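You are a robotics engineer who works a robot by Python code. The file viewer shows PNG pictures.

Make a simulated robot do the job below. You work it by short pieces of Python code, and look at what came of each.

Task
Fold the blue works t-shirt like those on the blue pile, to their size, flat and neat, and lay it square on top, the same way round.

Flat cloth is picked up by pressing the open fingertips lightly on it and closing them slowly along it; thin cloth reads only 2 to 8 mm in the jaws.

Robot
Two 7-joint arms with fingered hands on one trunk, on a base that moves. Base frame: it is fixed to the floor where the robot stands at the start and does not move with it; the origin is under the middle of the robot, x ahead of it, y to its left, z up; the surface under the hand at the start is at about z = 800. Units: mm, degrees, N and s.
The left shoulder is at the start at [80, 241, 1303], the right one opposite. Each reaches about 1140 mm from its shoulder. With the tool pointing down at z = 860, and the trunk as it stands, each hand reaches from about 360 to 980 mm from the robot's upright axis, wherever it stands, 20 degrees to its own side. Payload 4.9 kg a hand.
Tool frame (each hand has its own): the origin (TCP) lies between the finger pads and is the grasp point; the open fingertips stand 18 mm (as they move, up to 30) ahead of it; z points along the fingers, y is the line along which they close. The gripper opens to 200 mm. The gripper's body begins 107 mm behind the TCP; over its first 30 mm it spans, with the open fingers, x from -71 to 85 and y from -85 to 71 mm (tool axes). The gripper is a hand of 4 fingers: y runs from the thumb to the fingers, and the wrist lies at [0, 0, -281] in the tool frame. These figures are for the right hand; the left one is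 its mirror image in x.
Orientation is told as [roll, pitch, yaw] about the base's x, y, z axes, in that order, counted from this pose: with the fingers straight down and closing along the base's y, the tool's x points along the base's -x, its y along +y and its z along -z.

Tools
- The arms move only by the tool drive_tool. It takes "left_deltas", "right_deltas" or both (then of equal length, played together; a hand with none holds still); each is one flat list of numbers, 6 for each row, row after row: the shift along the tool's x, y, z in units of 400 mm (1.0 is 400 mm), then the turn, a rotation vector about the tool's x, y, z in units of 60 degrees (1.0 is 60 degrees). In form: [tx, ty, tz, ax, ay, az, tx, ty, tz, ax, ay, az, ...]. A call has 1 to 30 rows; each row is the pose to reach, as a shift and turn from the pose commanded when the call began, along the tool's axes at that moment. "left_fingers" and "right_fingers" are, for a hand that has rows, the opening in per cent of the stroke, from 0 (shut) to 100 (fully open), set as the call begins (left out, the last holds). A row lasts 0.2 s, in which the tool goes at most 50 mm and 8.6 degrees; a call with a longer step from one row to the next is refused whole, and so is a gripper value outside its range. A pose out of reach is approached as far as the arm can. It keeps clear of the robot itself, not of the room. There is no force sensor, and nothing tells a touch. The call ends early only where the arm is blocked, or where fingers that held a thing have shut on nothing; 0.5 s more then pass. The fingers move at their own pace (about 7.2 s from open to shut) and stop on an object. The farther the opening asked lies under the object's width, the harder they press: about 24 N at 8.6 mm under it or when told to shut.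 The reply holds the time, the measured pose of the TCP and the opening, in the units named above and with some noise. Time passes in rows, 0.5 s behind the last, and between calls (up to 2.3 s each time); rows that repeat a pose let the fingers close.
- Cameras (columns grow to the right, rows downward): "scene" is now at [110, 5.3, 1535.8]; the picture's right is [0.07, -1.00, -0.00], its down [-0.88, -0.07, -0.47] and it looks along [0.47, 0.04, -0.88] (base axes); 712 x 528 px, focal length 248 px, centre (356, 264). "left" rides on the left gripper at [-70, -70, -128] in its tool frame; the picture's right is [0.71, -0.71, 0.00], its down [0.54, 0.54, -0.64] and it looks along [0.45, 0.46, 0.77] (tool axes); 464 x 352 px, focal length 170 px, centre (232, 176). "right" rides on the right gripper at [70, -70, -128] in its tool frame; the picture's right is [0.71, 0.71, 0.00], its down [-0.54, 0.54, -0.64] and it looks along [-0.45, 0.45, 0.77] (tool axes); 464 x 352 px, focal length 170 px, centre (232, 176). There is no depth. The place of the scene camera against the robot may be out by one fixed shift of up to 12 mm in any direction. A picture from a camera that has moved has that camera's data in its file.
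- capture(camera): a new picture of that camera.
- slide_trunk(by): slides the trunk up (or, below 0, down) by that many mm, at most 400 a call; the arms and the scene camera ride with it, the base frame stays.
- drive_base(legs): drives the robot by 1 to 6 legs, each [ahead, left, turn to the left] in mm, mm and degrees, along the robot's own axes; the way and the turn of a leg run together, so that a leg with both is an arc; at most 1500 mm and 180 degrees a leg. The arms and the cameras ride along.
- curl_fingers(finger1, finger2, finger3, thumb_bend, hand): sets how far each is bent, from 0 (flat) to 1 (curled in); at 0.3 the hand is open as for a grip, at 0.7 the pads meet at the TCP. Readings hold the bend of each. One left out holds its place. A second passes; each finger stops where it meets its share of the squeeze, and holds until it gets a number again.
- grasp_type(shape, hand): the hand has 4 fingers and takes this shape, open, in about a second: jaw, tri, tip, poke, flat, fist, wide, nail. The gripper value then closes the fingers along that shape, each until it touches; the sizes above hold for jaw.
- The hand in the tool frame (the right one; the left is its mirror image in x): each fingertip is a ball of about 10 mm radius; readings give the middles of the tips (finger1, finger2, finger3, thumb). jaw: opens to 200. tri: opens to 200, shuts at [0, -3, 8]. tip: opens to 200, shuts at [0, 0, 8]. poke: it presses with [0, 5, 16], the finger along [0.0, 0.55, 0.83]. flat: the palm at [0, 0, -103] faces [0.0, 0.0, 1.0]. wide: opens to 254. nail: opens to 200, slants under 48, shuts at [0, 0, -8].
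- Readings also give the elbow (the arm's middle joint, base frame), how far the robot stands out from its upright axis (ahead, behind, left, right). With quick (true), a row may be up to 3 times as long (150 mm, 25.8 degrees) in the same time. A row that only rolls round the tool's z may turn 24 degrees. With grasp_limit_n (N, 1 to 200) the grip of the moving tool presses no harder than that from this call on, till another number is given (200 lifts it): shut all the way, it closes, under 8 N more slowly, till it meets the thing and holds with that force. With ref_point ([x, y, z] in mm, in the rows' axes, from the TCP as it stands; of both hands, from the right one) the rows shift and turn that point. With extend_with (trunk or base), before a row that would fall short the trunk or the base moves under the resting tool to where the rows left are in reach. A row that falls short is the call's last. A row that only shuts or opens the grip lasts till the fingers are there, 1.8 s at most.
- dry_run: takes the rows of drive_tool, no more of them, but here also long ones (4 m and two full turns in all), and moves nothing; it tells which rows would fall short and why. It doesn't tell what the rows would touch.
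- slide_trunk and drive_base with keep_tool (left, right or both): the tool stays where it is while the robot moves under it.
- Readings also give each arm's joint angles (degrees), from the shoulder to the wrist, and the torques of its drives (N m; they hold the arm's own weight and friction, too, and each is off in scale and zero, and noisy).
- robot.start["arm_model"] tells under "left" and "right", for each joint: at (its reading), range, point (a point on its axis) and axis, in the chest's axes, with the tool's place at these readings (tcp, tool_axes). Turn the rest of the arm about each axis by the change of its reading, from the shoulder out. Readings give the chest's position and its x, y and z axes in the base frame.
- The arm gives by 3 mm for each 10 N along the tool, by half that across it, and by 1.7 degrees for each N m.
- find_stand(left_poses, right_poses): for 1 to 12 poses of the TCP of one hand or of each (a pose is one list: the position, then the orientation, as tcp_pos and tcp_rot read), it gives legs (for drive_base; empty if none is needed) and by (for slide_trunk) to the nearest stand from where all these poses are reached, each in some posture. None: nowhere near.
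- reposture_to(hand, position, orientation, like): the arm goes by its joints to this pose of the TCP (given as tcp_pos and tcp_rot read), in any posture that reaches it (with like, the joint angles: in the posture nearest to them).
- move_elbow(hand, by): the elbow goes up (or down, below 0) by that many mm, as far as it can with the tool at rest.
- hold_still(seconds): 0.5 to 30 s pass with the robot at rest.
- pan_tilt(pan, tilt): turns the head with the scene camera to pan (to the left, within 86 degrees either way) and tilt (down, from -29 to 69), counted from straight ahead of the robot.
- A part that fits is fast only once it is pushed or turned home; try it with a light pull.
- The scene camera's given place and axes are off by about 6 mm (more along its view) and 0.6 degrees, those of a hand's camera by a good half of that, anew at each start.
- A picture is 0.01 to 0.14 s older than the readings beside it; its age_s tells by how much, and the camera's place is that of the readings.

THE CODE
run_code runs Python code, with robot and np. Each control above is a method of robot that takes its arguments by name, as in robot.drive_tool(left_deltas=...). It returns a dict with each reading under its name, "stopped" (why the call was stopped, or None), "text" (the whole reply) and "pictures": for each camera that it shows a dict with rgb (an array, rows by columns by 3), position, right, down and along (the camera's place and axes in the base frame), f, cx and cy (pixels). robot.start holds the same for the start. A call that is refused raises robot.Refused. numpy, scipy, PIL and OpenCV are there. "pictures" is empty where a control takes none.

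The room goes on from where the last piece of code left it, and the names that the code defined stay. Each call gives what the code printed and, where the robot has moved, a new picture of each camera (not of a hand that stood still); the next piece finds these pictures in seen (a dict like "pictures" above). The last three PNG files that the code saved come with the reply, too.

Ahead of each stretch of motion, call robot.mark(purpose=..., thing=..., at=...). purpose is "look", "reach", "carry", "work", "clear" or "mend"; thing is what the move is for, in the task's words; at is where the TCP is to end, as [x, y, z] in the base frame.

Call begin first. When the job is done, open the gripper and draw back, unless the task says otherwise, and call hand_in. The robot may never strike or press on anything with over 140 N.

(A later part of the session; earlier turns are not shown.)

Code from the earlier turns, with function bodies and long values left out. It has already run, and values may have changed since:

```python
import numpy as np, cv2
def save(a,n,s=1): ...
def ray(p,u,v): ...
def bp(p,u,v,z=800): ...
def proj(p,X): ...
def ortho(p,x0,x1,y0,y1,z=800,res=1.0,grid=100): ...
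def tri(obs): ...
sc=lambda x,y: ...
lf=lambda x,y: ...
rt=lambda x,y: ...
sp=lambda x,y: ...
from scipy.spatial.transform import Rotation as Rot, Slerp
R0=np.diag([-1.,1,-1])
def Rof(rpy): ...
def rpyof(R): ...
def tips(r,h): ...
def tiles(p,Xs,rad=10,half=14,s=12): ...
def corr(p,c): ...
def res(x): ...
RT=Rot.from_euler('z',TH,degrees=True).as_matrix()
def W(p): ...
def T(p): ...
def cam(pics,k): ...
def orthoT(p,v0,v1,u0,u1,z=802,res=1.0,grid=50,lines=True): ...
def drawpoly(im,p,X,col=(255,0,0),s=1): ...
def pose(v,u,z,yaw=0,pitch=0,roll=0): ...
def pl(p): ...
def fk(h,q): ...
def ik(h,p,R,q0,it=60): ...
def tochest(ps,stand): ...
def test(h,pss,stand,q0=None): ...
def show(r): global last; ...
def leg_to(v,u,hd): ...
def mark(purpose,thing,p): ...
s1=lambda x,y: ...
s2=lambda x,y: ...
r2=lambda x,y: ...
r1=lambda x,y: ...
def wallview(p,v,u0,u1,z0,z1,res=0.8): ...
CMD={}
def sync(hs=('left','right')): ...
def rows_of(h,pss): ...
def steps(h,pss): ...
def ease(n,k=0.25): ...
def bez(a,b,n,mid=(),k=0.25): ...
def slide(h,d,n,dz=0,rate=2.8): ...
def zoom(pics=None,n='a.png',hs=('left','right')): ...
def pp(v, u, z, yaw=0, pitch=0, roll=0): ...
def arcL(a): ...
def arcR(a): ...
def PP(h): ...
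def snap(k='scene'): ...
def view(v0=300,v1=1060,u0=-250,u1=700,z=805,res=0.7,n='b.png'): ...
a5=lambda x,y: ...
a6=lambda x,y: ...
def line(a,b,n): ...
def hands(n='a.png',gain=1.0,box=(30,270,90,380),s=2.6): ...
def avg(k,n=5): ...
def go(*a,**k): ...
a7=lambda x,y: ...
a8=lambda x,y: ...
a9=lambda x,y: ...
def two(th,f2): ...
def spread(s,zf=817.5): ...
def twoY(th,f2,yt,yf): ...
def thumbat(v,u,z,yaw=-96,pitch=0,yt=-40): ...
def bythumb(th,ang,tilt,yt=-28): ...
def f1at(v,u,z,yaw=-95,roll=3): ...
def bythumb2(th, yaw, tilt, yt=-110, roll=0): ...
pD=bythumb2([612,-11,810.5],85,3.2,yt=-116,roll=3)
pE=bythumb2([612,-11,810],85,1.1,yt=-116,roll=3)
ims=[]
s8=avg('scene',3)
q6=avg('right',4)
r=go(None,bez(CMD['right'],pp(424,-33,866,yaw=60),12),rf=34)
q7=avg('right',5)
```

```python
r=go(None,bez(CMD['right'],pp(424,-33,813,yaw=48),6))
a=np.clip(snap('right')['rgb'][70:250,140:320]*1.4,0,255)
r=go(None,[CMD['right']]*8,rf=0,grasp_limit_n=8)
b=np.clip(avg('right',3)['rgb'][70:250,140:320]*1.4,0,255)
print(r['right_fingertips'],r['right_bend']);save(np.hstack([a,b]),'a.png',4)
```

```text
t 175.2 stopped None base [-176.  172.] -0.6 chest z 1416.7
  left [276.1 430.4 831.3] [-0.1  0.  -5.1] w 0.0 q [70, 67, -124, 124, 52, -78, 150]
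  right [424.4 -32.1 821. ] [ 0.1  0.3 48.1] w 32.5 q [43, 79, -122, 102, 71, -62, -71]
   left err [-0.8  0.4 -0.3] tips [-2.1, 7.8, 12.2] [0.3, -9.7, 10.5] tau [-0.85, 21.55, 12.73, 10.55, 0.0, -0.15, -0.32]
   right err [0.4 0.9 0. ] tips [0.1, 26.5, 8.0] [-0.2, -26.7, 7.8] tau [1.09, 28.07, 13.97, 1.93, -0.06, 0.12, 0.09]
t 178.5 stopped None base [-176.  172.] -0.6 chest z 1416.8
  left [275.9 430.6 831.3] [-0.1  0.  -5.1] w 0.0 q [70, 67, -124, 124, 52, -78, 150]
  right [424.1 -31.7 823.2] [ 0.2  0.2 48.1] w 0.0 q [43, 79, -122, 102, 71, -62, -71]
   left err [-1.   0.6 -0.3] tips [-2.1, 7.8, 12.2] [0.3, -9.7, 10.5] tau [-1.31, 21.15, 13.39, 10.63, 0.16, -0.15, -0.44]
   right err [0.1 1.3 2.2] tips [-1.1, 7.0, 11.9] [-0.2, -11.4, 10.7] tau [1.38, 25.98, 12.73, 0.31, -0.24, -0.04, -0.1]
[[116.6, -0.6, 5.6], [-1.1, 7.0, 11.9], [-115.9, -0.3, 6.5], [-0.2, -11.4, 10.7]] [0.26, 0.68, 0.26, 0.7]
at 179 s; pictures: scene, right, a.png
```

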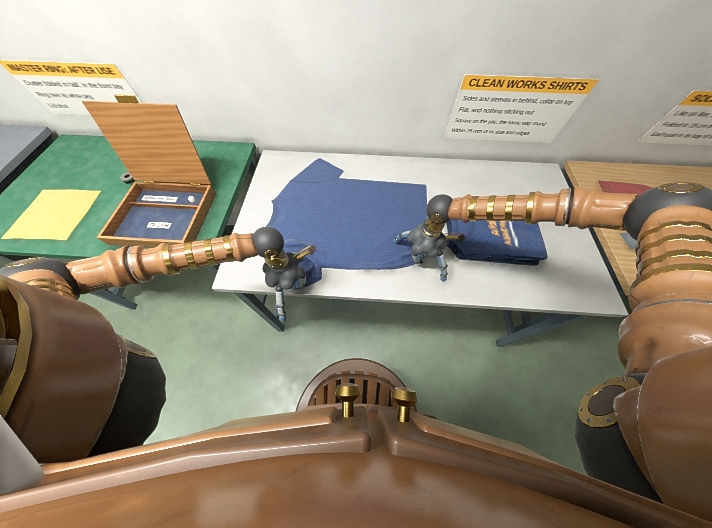

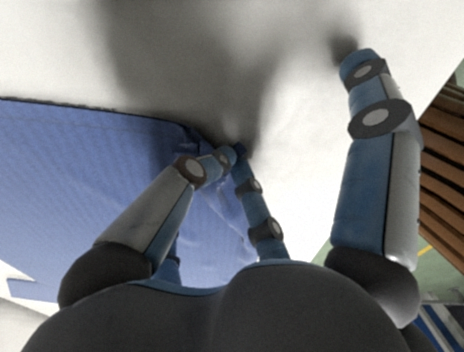

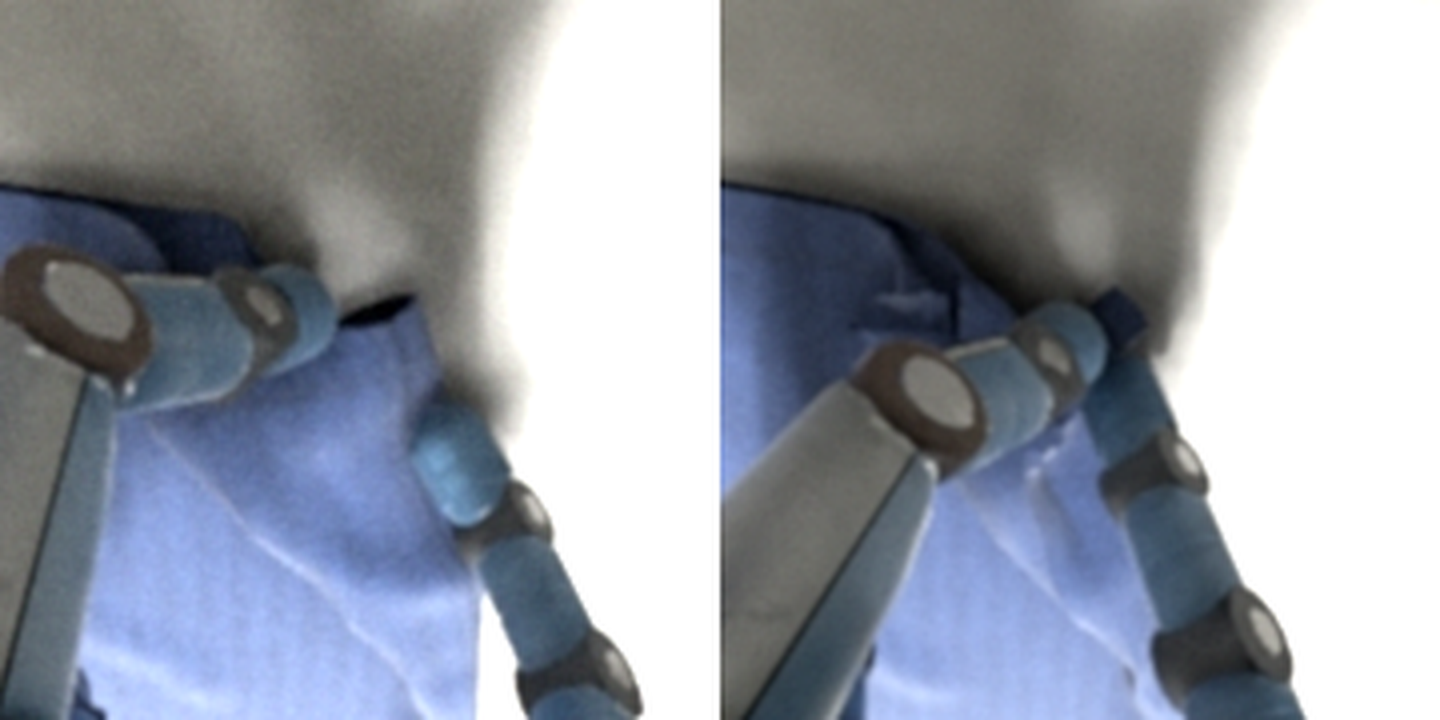

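```python
mark('work','draw the t-shirt flat and nearer',[165,452,848])
L=bez(CMD['left'],pp(276,432,840,yaw=-5),5)+bez(pp(276,432,840,yaw=-5),pp(163,452,840,yaw=-5),13)
Rr=bez(CMD['right'],pp(272,-54,835,yaw=45),18,[(410,-45,850),(350,-62,840)])
go(L,Rr,dry=True)
r=go(L,Rr)
s8=avg('scene',3);save(orthoT(s8,100,1000,-250,700,z=804,res=0.8),'b.png')
hands(gain=1.2,box=(0,280,60,400),s=2.3)
```

```text
[(np.float64(11.1), np.float64(0.0)), (np.float64(11.3), np.float64(0.2))]
every row is in reach
left fingertips at the last pose, as now bent (base frame): [[424.0, 304.0, 842.0], [328.0, 363.0, 836.0], [218.0, 410.0, 840.0], [317.0, 348.0, 837.0]]
right fingertips at the last pose, as now bent (base frame): [[125.0, -197.0, 837.0], [229.0, -146.0, 831.0], [339.0, -107.0, 837.0], [236.0, -162.0, 832.0]]
t 182.4 stopped None base [-176.  172.] -0.6 chest z 1417.9
  left [162.  452.  848.4] [-0.1 -0.1 -5.1] w 0.0 q [87, 66, -134, 138, 41, -83, 149]
  right [272.  -53.6 843.3] [-0.2  0.  45. ] w 0.0 q [55, 80, -130, 126, 56, -66, -53]
   left err [-1.   0.   0.4] tips [-2.1, 7.8, 12.2] [0.3, -9.7, 10.5] tau [-1.5, 18.56, 10.15, 12.77, 0.13, -0.44, -0.35]
   right err [0.  0.4 0.3] tips [-0.4, 8.5, 12.3] [-0.2, -11.4, 10.7] tau [0.42, 22.98, 12.14, 3.79, 0.02, 0.05, -0.07]
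at 183 s; pictures: scene, right, left, b.png, a.png
```

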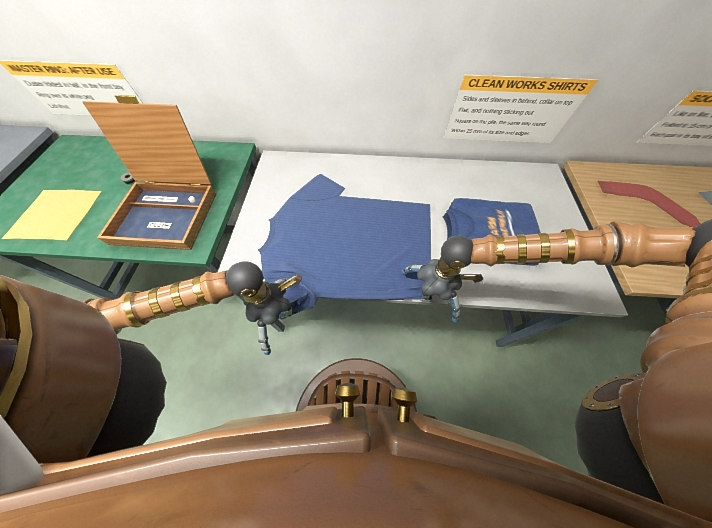

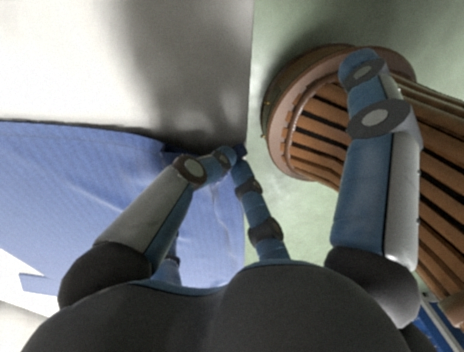

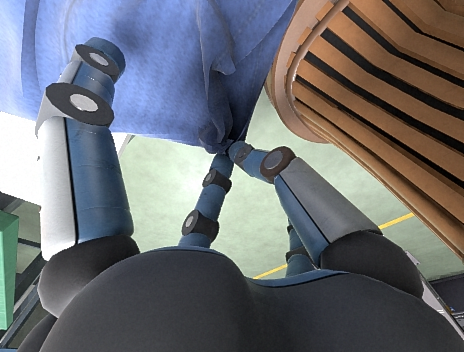

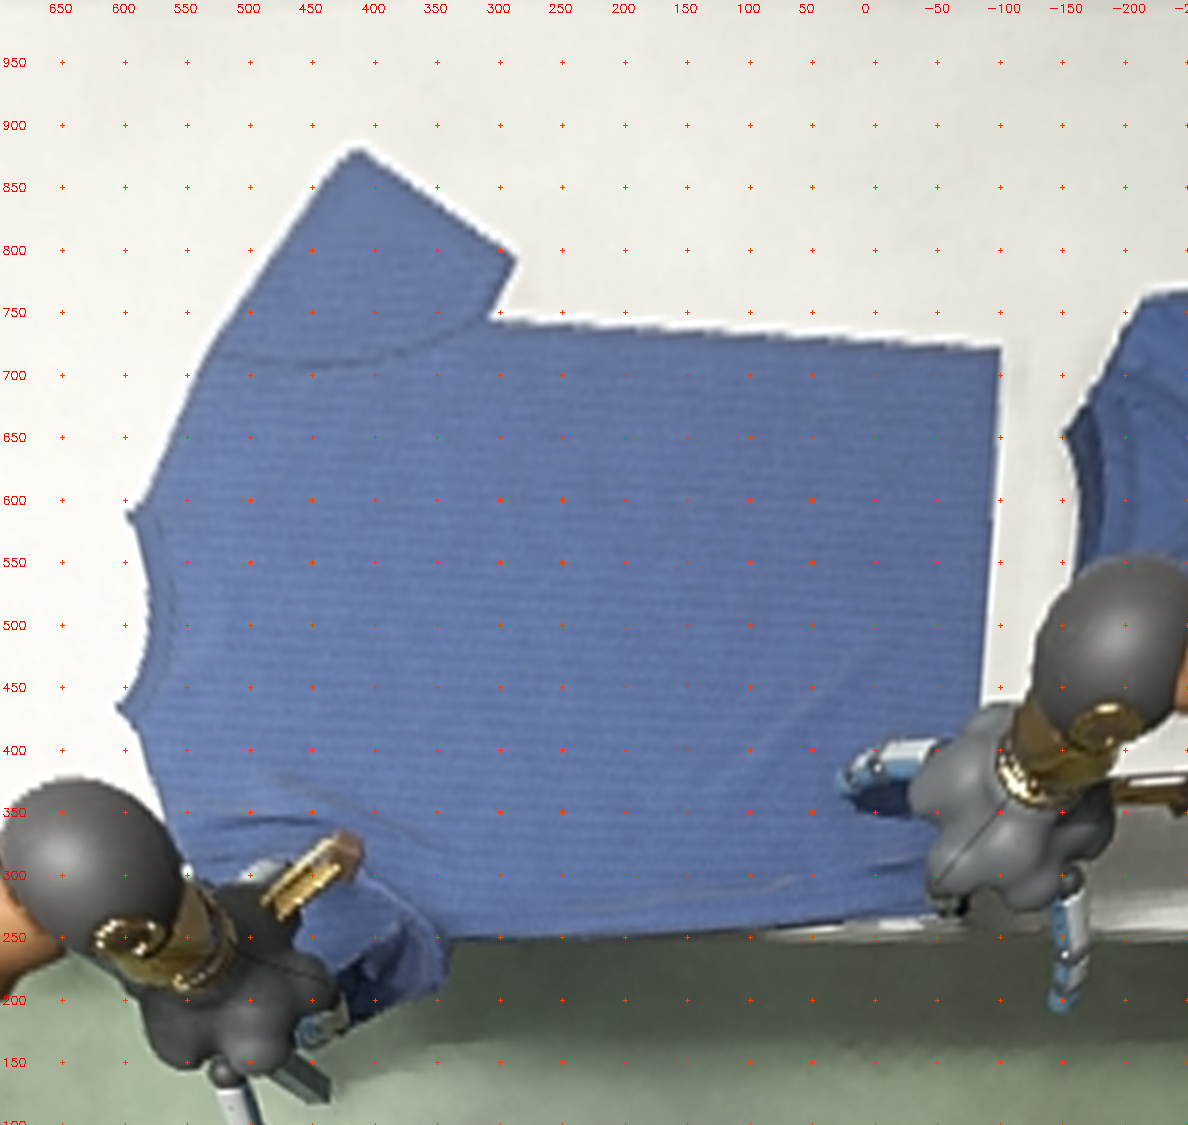

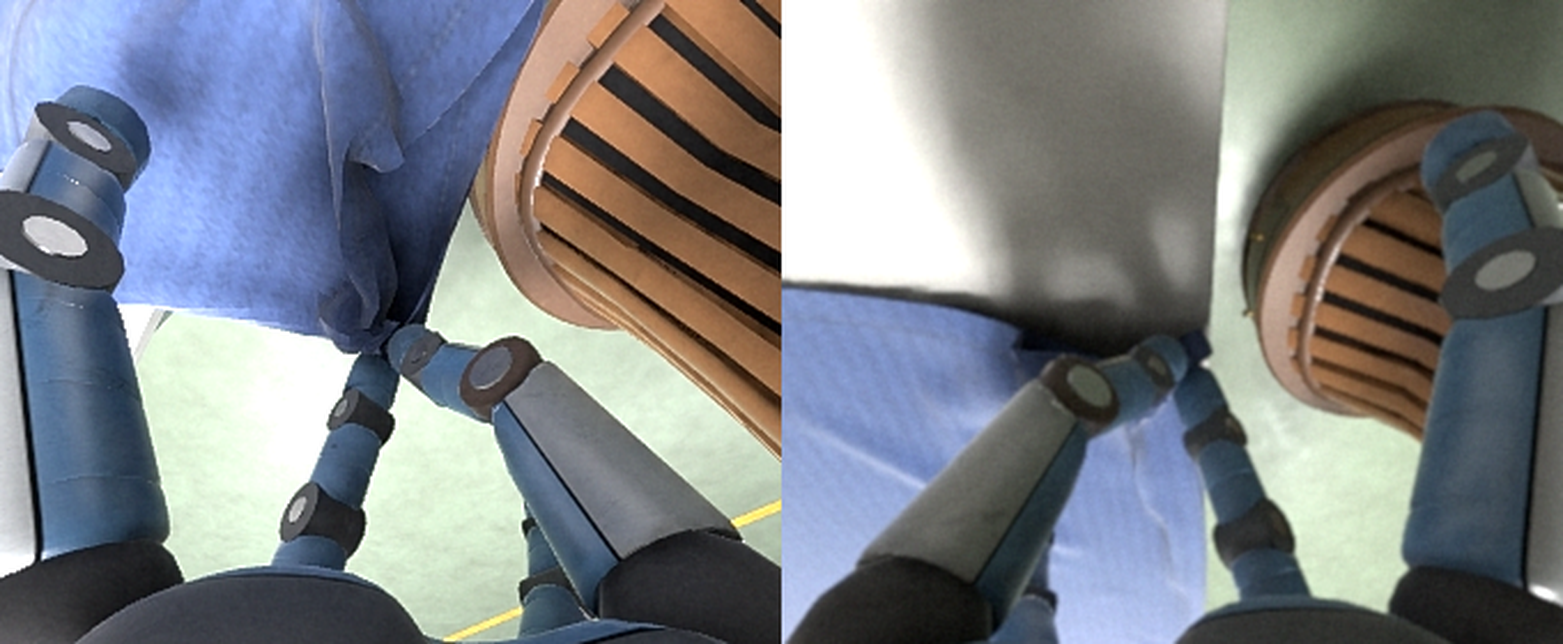

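```python
O=np.array([474,-87.]);ang=np.radians(3.07);aa=np.array([np.sin(ang),np.cos(ang)]);bb=np.array([np.cos(ang),-np.sin(ang)])
def SF(s,t): return O+s*bb+t*aa
def toS(p): d=np.asarray(p)[:2]-O;return np.array([d@bb,d@aa])
def arcL2(a):
    t=np.radians(a);rad=203-10*np.sin(t)-8*a/180;q=SF(-138-rad*np.cos(t),522+8*a/180)
    return pp(q[0],q[1],812+(rad-3)*np.sin(t),yaw=-5)
def arcR2(a):
    t=np.radians(a);rad=70+8*min(1,a/90);q=SF(-138-rad*np.cos(t),22-6*min(1,a/90))
    return pp(q[0],q[1],812+(rad-3)*np.sin(t),yaw=45-65*min(1,(a-15)/140))
E=ease(24)
Ls=[arcL2(8+e*(150-8)) for e in E];Rs=[arcR2(20+e*(145-20)) for e in E]
print(PP('left'),T(Ls[0][0]),PP('right'),T(Rs[0][0]))
mark('work','fold the near side and sleeve of the blue t-shirt in',[555,440,835])
a=robot.dry_run(left_deltas=rows_of('left',Ls),right_deltas=rows_of('right',Rs))['text'];print(a[:300])
if 'short' not in a:
    r=go(Ls,Rs)
def shirtview(p,n='b.png',s0=-300,s1=420,t0=-80,t1=760,z=805,res=0.65,lines=(-138,138)):
    Sg,Tg=np.meshgrid(np.arange(s1,s0,-res),np.arange(t1,t0,-res),indexing='ij')
    Xt=np.concatenate([O+Sg[...,None]*bb+Tg[...,None]*aa,np.full(Sg.shape+(1,),z)],-1);Xw=W(Xt)
    uv=proj(p,Xw).astype(np.float32)-0.5;uv[((Xw-p['position'])@p['along'])<1]=-100
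    im=cv2.remap(np.ascontiguousarray(p['rgb']),uv[...,0],uv[...,1],cv2.INTER_CUBIC)
    for s in range(-400,450,50):
        if s0<s<s1:cv2.putText(im,str(s),(2,int((s1-s)/res)+4),0,0.4,(255,0,0),1)
        for t in range(-200,800,50): cv2.drawMarker(im,(int((t1-t)/res),int((s1-s)/res)),(255,60,0),cv2.MARKER_CROSS,5,1)
    for t in range(-200,800,50):cv2.putText(im,str(t),(int((t1-t)/res)-12,12),0,0.4,(255,0,0),1)
    for s in lines:
        for c in range(0,im.shape[1],16):cv2.line(im,(c,int((s1-s)/res)),(c+5,int((s1-s)/res)),(0,255,0),1)
    if n:save(im,n)
    return im
_=shirtview(avg('scene',3));_=hands(gain=1.2,box=(0,280,60,400),s=2.3)
```

```text
[163. 452. 840.] [166.17767954 452.67616335 852.18940004] [272. -54. 835.] [270.37560026 -55.46247952 844.90529434]
every row is in reach
left fingertips at the last pose, as now bent (base frame): [[759.0, 154.0, 909.0], [663.0, 213.0, 902.0], [553.0, 260.0, 907.0], [652.0, 198.0, 903.0]]
right fingertips at the last pose, as now bent (base frame): [[254.0, -142.0, 857.0], [351.0, -207.0, 851.0], [438.0, -284.0,
t 188.0 stopped None base [-176.  172.] -0.6 chest z 1417.4
  left [529.2 439.6 913.9] [ 0.   0.1 -5.1] w 0.0 q [50, 68, -96, 92, 68, -85, 129]
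  right [401.6 -67.  863.2] [  0.2   0.1 -15.3] w 0.0 q [55, 74, -114, 110, 66, -74, -13]
   left err [-0.7  0.2 -0.3] tips [-2.1, 7.8, 12.2] [0.3, -9.7, 10.5] tau [-0.14, 31.2, 17.31, 8.52, -0.15, -0.11, -0.48]
   right err [0.7 0.  0.2] tips [0.7, 8.7, 12.1] [0.2, -9.9, 11.0] tau [0.86, 25.13, 14.08, 3.12, -0.16, 0.03, -0.17]
at 188 s; pictures: scene, right, left, b.png, a.png
```

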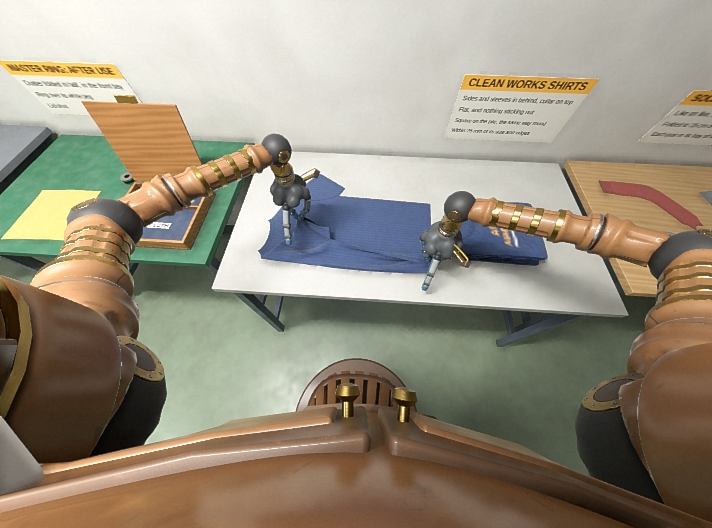

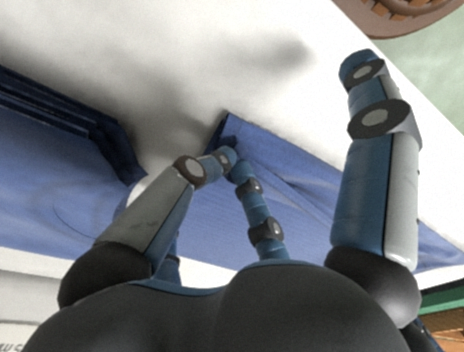

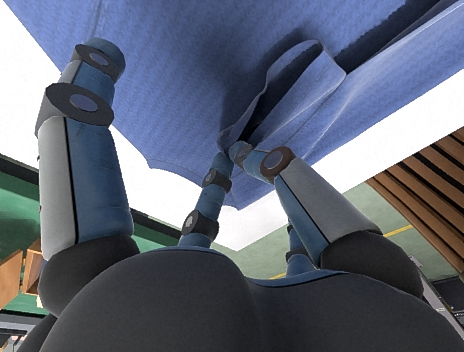

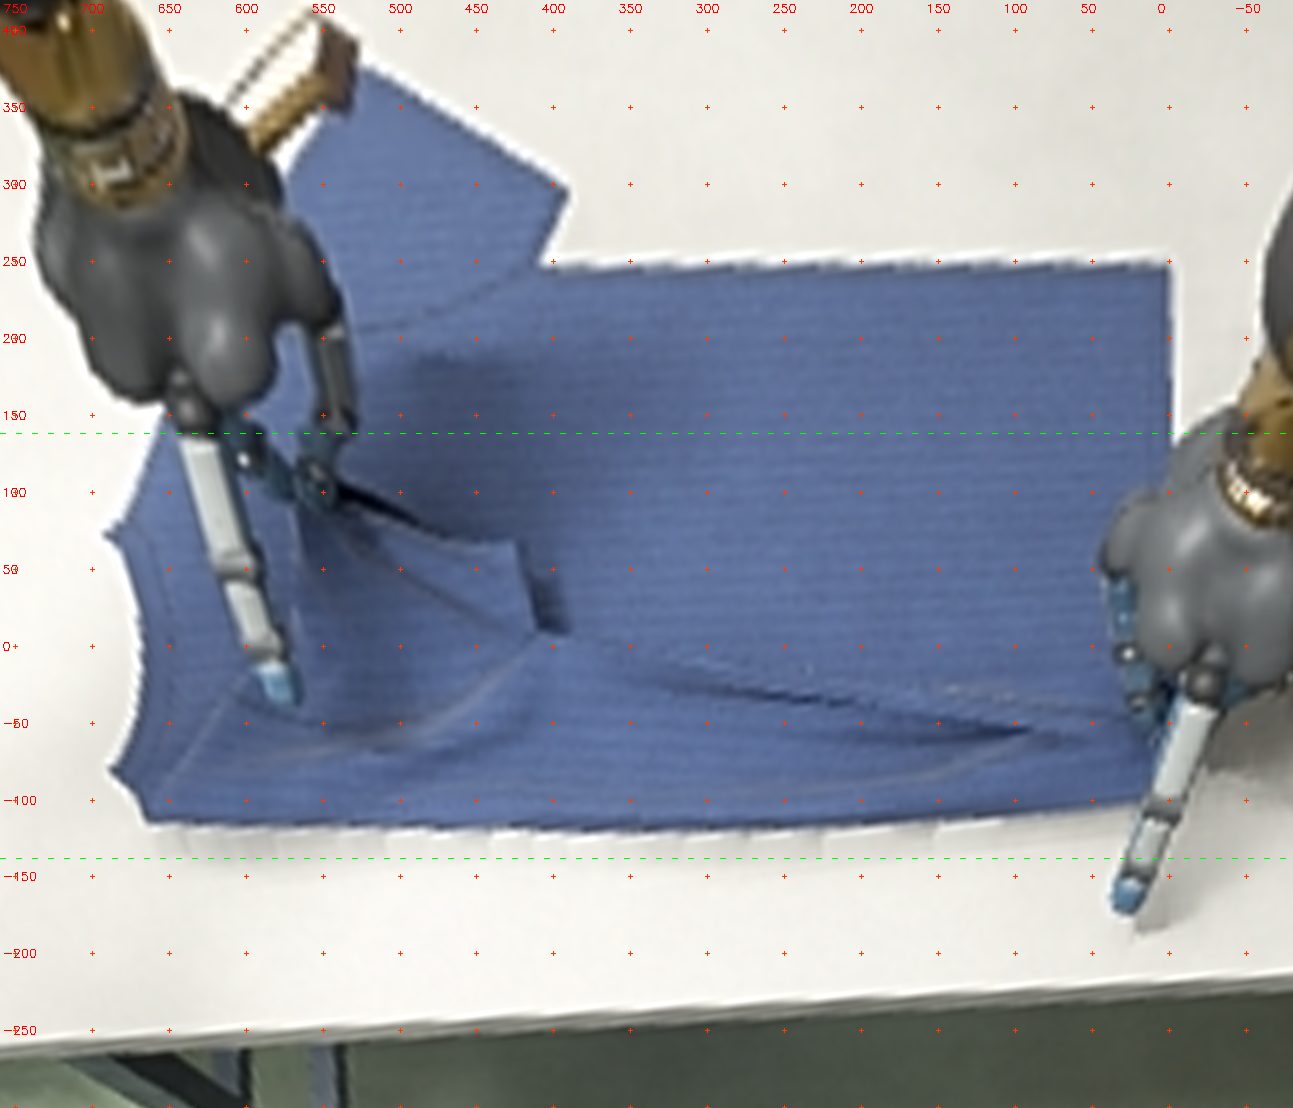

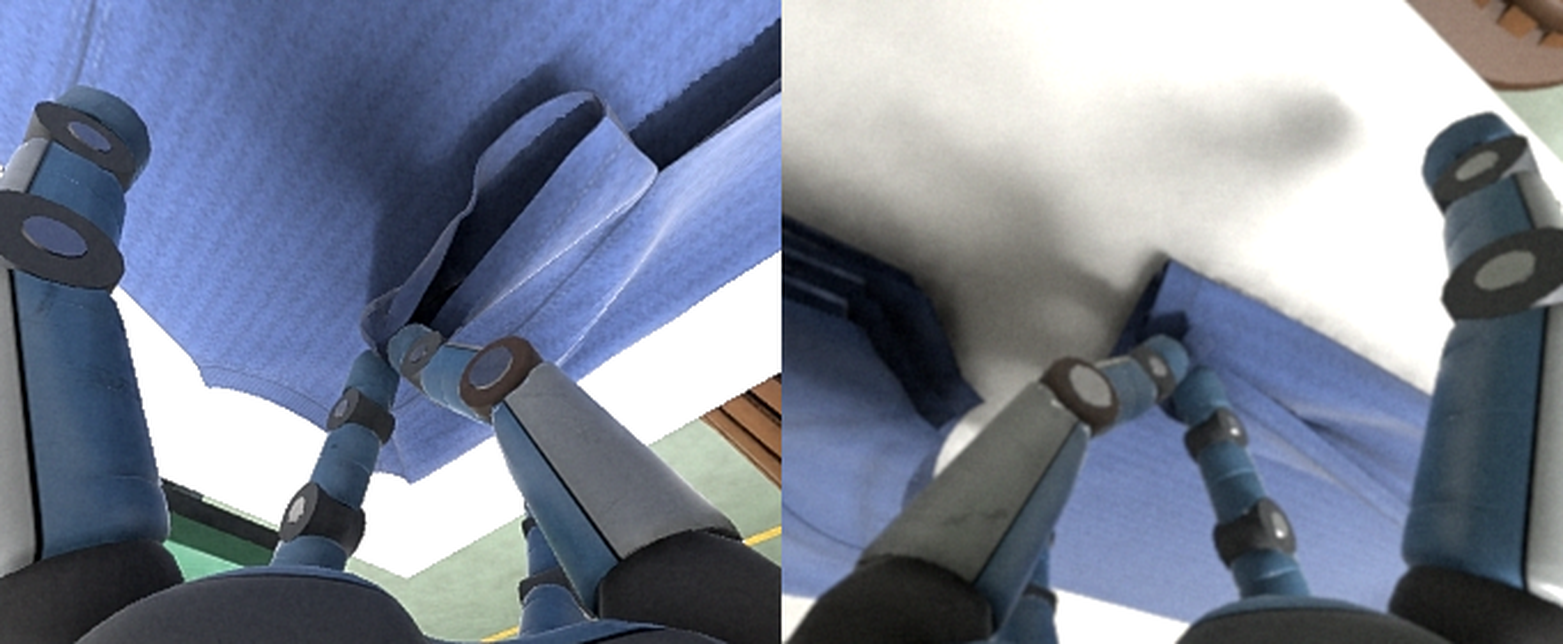

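```python
q8=avg('right',6);save(np.clip(q8['rgb'][90:230,170:340]*1.8,0,255),'a.png',8)
```

```text
at 188 s; pictures: a.png
```

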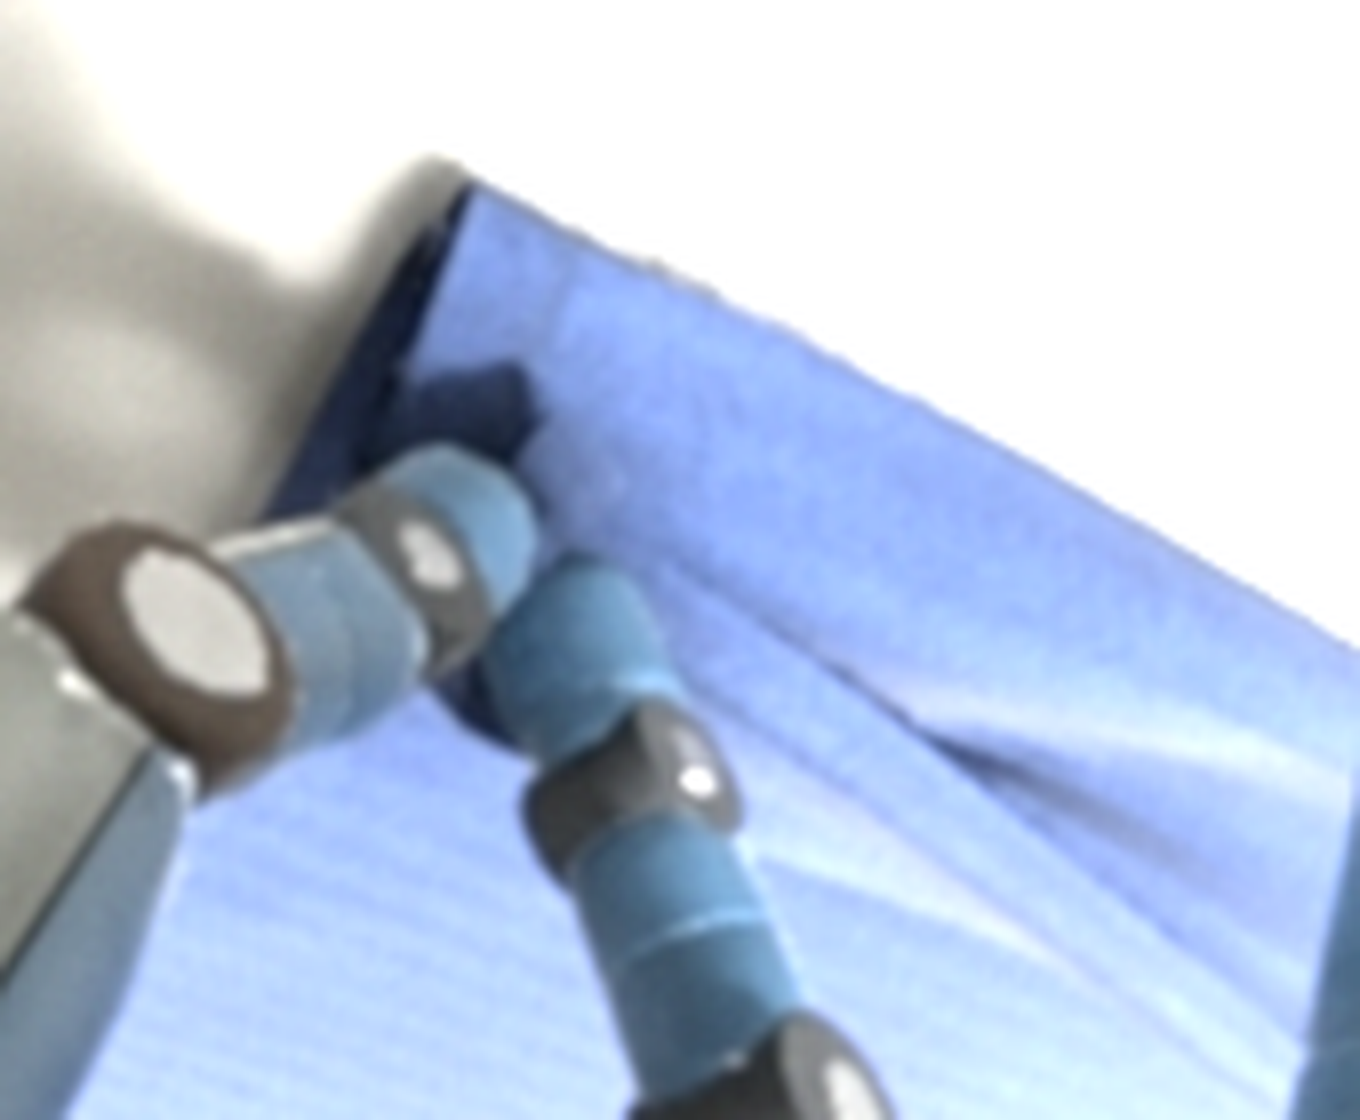

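```python
def ps(s,t,z,yaw,lift=0):
    q=SF(s,t);R=RT@Rot.from_euler('z',yaw,degrees=True).as_matrix()@Rot.from_euler('y',-lift,degrees=True).as_matrix()@R0
    return W([q[0],q[1],z])-R@[0,0,8],R
from scipy.interpolate import PchipInterpolator
def path(keys,n,f=None,k=0.2,w=None):
    keys=np.array(keys,float);tt=np.linspace(0,1,len(keys)) if w is None else np.array(w,float)
    I=PchipInterpolator(tt,keys);return [(f or ps)(*I(e)) for e in ease(n,k)]
print(toS(PP('left')),PP('left'),toS(PP('right')),PP('right'))
mark('mend','take the near flap back past its fold line',[250,450,905])
Ls=path([(27,529,906,-5,0),(-70,526,975,-5,0),(-170,523,975,-12,0),(-262,520,897,-25,0)],20)
Rs=path([(-73,16,855,-15,0),(-110,16,875,15,4),(-160,17,868,45,10),(-198,18,846,70,12)],20)
go(Ls,Rs,dry=True)
r=go(Ls,Rs)
_=shirtview(avg('scene',3));_=hands(gain=1.2,box=(0,280,60,400),s=2.3)
```

```text
[ 27.69952726 528.66666667] [529.97303199 439.42447506 906.16666667] [-74.10614055  16.        ] [400.85710852 -67.05413595 855.01823273]
[(np.float64(23.9), np.float64(2.5)), (np.float64(9.7), np.float64(5.6))]
every row is in reach
left fingertips at the last pose, as now bent (base frame): [[469.0, 238.0, 899.0], [399.0, 326.0, 893.0], [312.0, 408.0, 898.0], [383.0, 316.0, 894.0]]
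right fingertips at the last pose, as now bent (base frame): [[158.0, -243.0, 824.0], [229.0, -153.0, 842.0], [311.0, -75.0, 872.0], [243.0, -165.0, 843.0]]
t 192.6 stopped None base [-176.  172.] -0.6 chest z 1418.6
  left [239.5 447.1 905.2] [ -0.1   0.  -25.1] w 0.0 q [78, 69, -120, 135, 55, -86, 130]
  right [277.4 -59.3 854.1] [  0.2 -11.9  69.8] w 0.0 q [59, 87, -134, 127, 54, -46, -80]
   left err [-0.8  0.8  0.2] tips [-2.1, 7.8, 12.2] [0.3, -9.7, 10.5] tau [0.25, 20.27, 13.21, 10.75, 0.03, -0.13, -0.42]
   right err [0.7 0.7 0.3] tips [2.2, 7.7, 12.1] [0.2, -9.9, 11.0] tau [0.43, 23.71, 11.76, 4.08, -0.02, 0.46, -0.15]
at 193 s; pictures: scene, right, left, b.png, a.png
```

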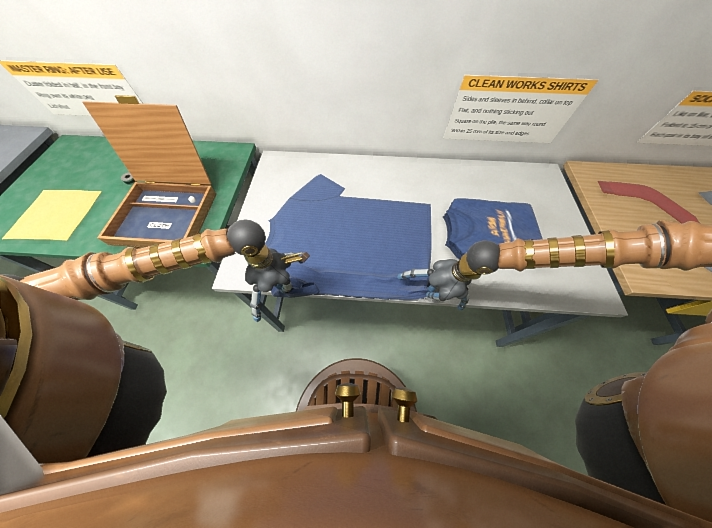

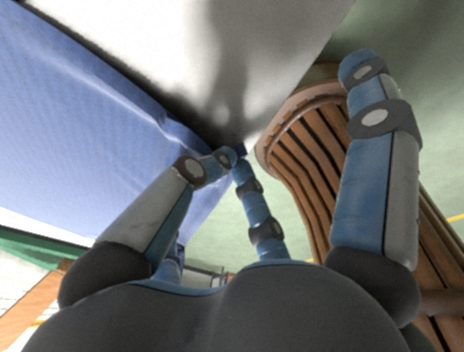

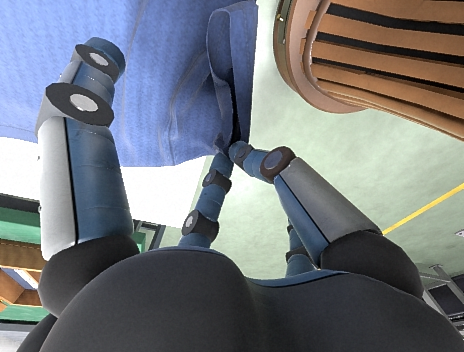

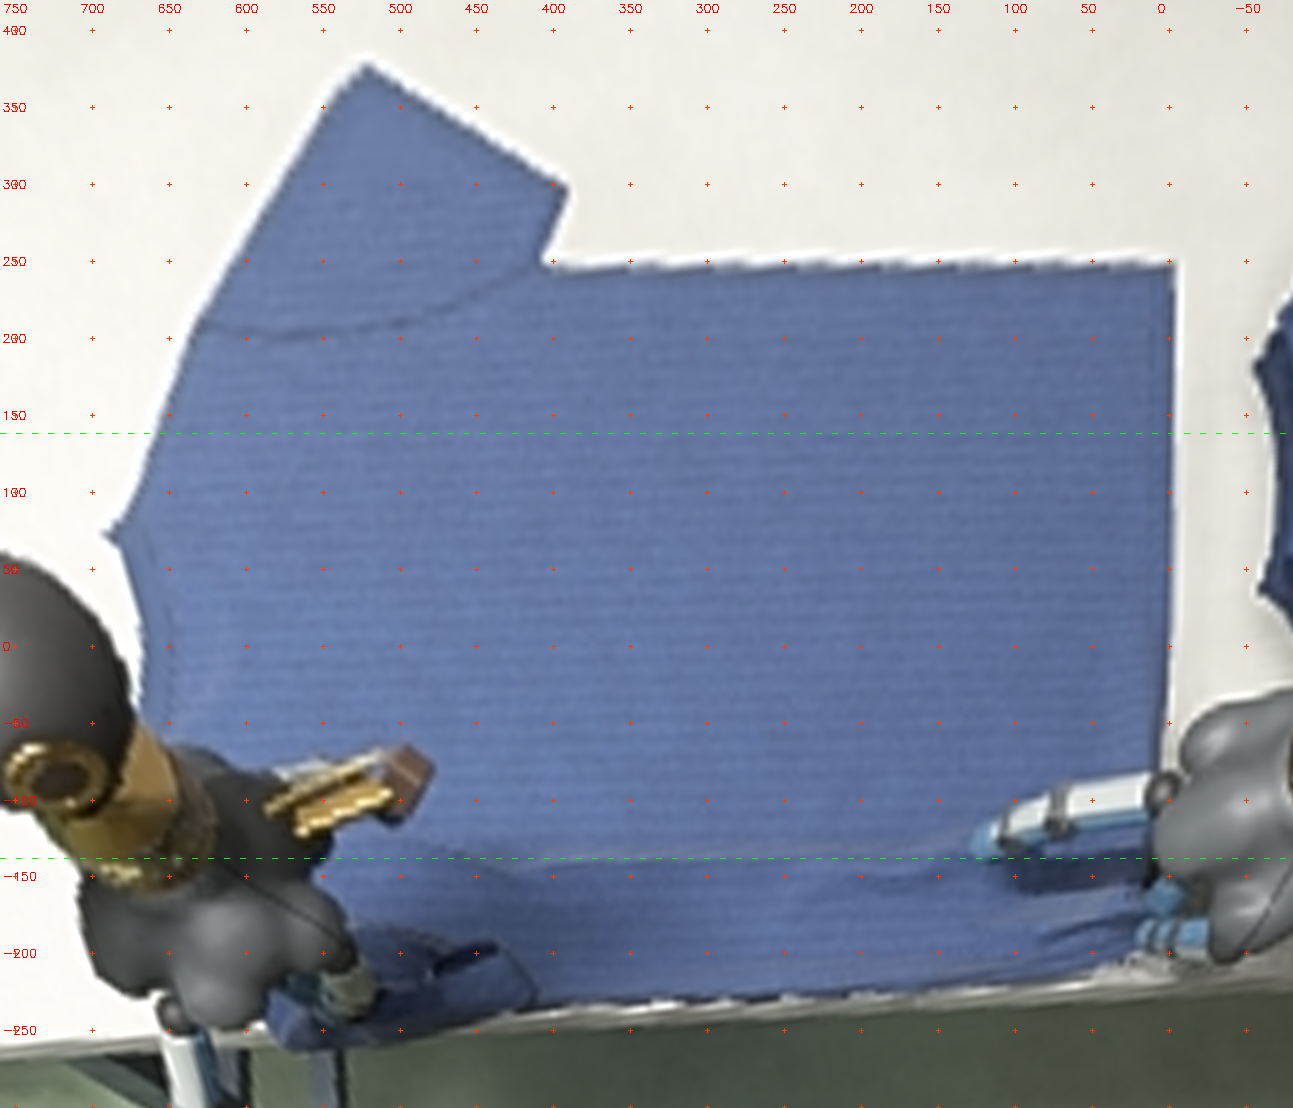

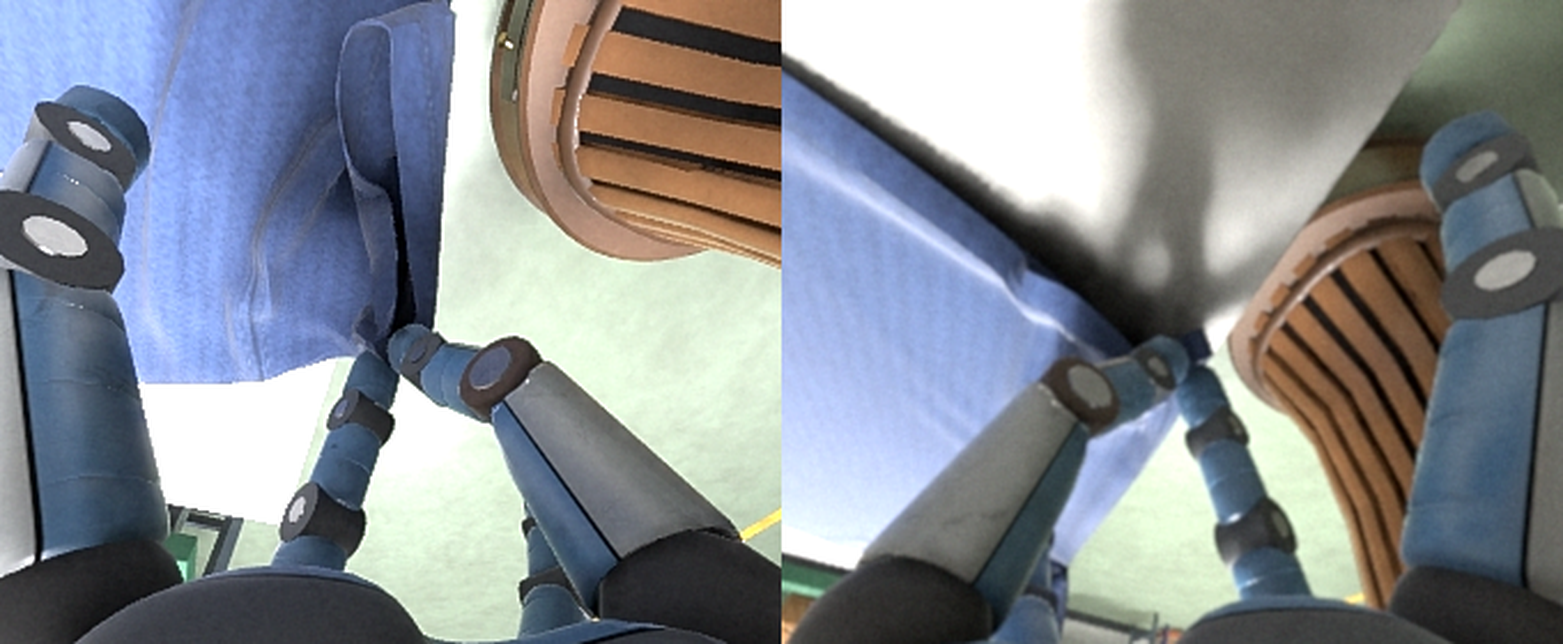

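```python
mark('work','fold the near side and sleeve of the blue t-shirt in',[520,440,845])
Ls=path([(-262,520,897,-25,0),(-190,522,925,-68,0),(-112,524,922,-112,0),(-45,527,888,-152,0),(12,529,842,-183,0)],28)
Rs=path([(-198,18,846,70,12),(-172,17,856,98,12),(-135,16,858,122,4),(-110,16,852,133,-8),(-95,16,842,137,-10)],28)
a=robot.dry_run(left_deltas=rows_of('left',Ls),right_deltas=rows_of('right',Rs))['text'];print(steps('left',Ls),a[:400])
if 'short' not in a:
    r=go(Ls,Rs)
    _=shirtview(avg('scene',3));_=hands(gain=1.2,box=(0,280,60,400),s=2.3)
```

```text
(np.float64(13.7), np.float64(7.6)) every row is in reach
left fingertips at the last pose, as now bent (base frame): [[537.0, 263.0, 844.0], [636.0, 208.0, 838.0], [747.0, 164.0, 843.0], [647.0, 223.0, 839.0]]
right fingertips at the last pose, as now bent (base frame): [[375.0, -308.0, 863.0], [321.0, -210.0, 838.0], [279.0, -100.0, 824.0], [336.0, -201.0, 839.0]]
t 199.2 stopped None base [-176.  172.] -0.6 chest z 1417.1
  left [513.3 440.5 849.7] [1.00e-01 3.00e-01 1.77e+02] w 0.0 q [45, 82, -118, 90, 80, -61, -42]
  right [379.1 -64.  850.2] [-1.00e-01  9.70e+00  1.37e+02] w 0.0 q [40, 91, -133, 117, 59, -58, -138]
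   left err [-1.  -0.1 -0.3] tips [-2.1, 7.8, 12.2] [-0.1, -9.7, 10.9] tau [-0.75, 33.05, 15.6, 5.07, -0.22, -0.3, -0.35]
   right err [0.1 1.  0.3] tips [2.2, 7.7, 12.1] [0.2, -9.9, 11.0] tau [0.79, 26.29, 11.87, 0.82, -0.22, -0.28, -0.17]
at 199 s; pictures: scene, right, left, b.png, a.png
```

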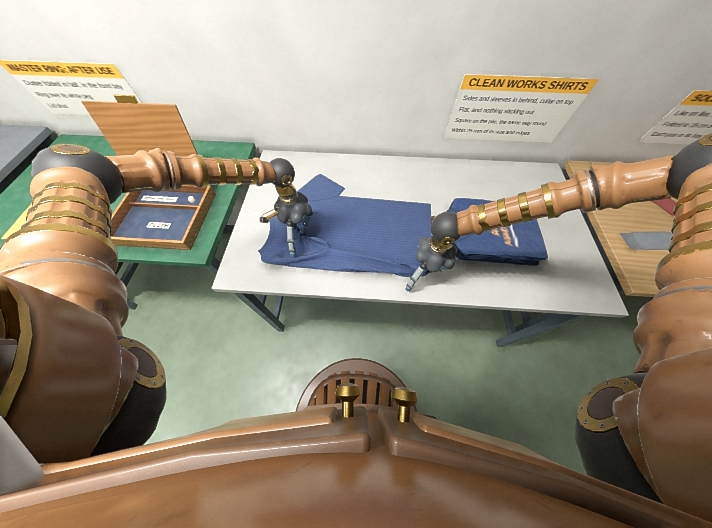

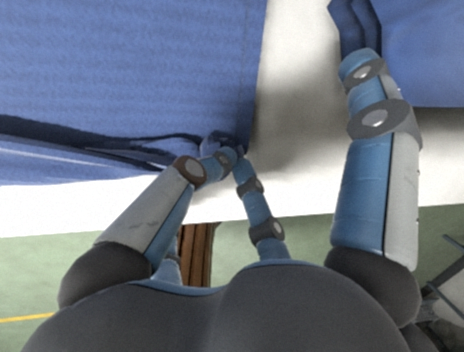

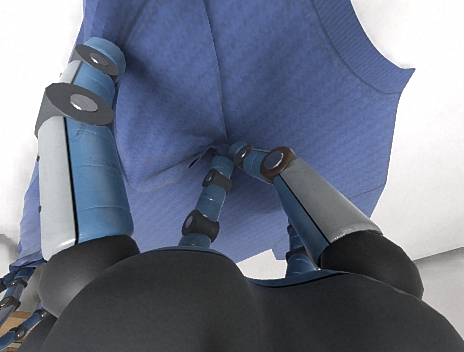

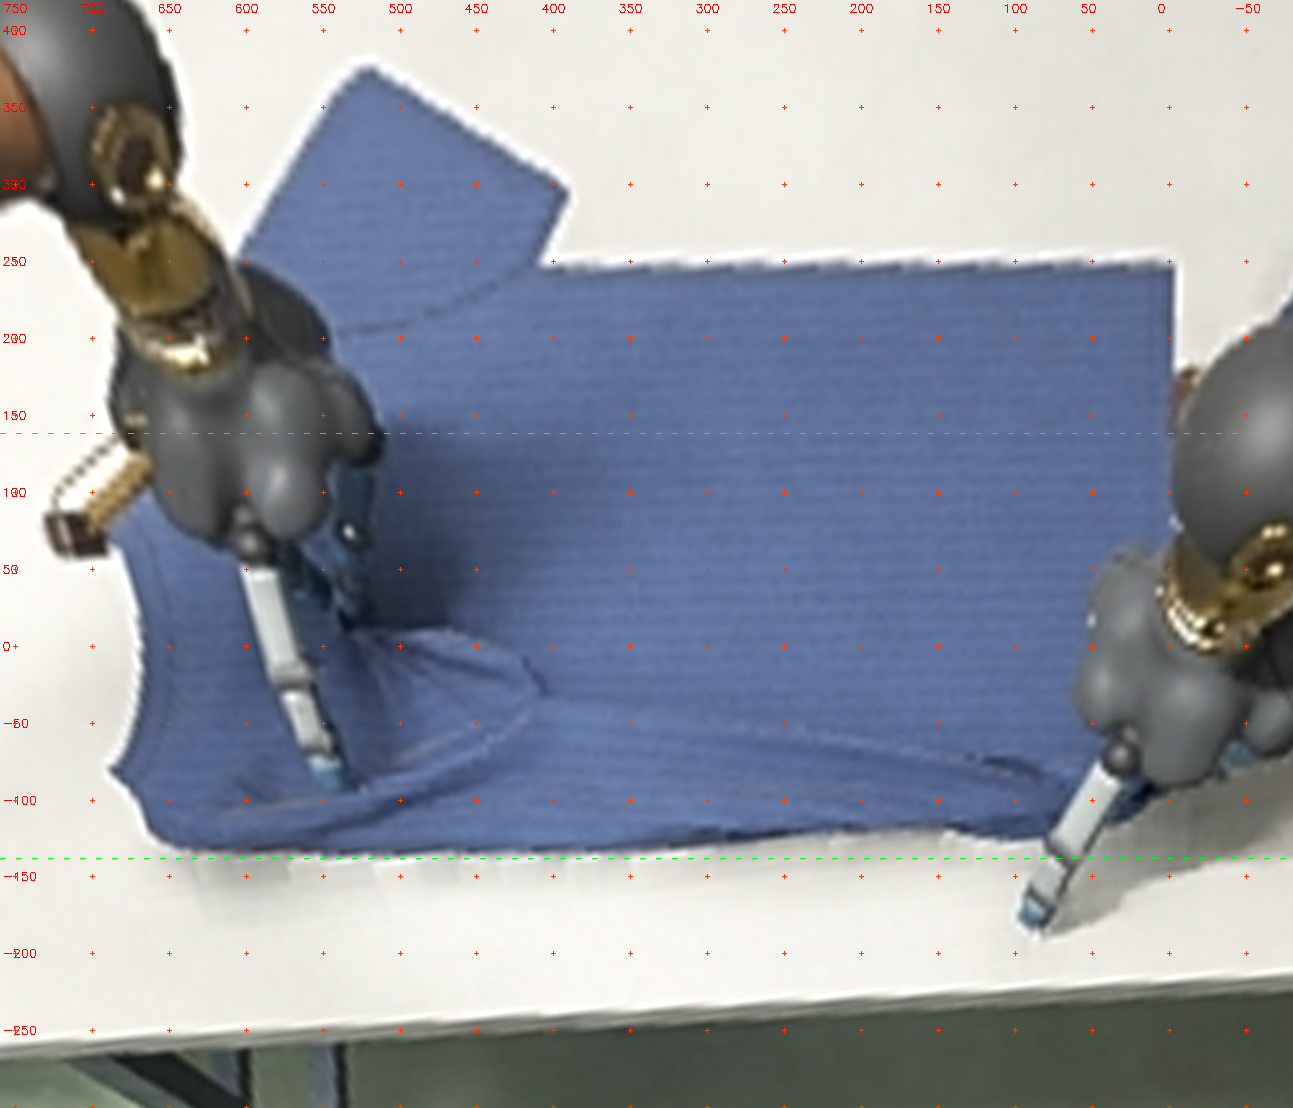

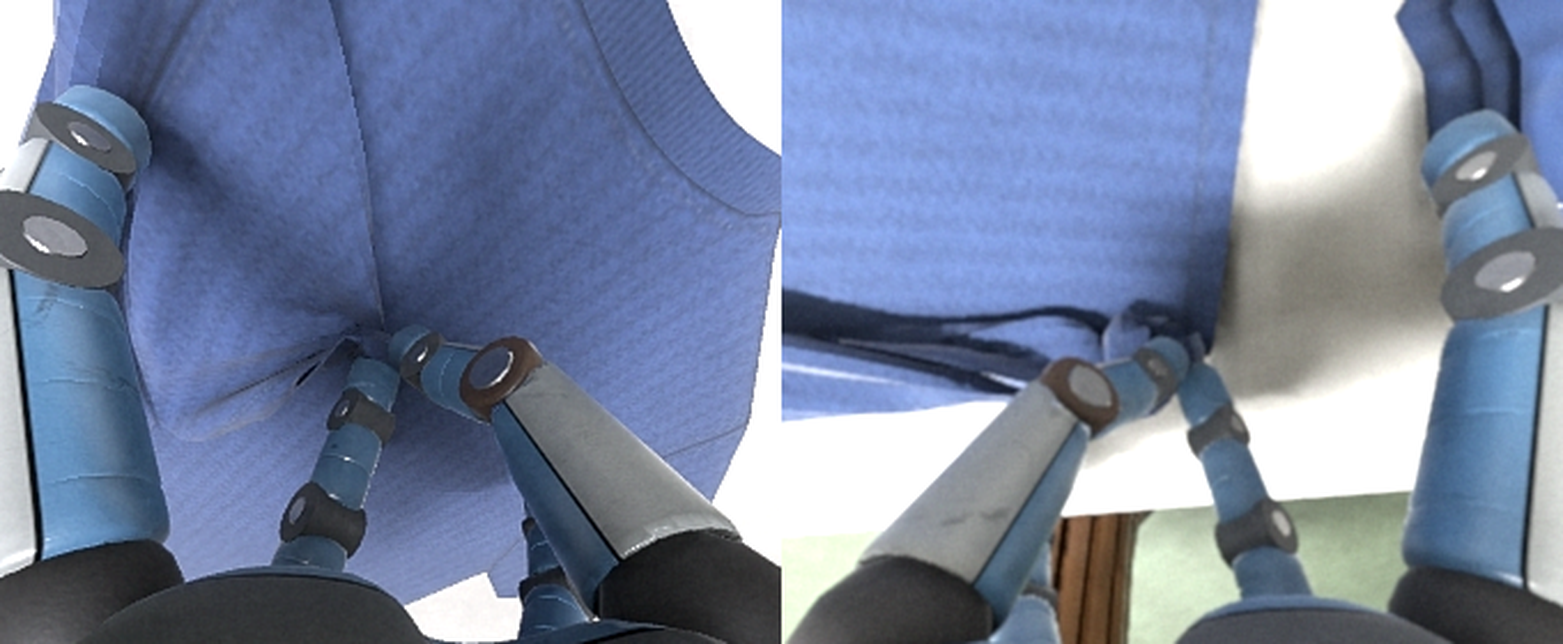

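```python
r=go(bez(CMD['left'],ps(46,531,833,-183),7),bez(CMD['right'],ps(-70,14,838,138,-10),7))
_=shirtview(avg('scene',3),s1=150,res=0.6,s0=-220);_=hands(gain=1.3,box=(0,280,60,400),s=2.3)
```

```text
t 201.2 stopped None base [-176.  172.] -0.6 chest z 1417.0
  left [547.8 441.1 840.9] [1.000e-01 3.000e-01 1.772e+02] w 0.0 q [42, 81, -118, 83, 83, -61, -47]
  right [404.1 -67.8 846. ] [  0.3  10.1 138.2] w 0.0 q [39, 91, -133, 113, 61, -56, -142]
   left err [-0.6  0.3 -0.1] tips [-2.1, 7.8, 12.2] [-0.1, -9.7, 10.9] tau [1.32, 34.34, 15.18, 4.23, -0.47, -0.29, -0.42]
   right err [0.3 0.5 0.1] tips [2.2, 7.7, 12.1] [0.2, -9.9, 11.0] tau [1.38, 27.62, 12.23, 0.21, -0.39, -0.34, -0.01]
at 201 s; pictures: scene, right, left, b.png, a.png
```

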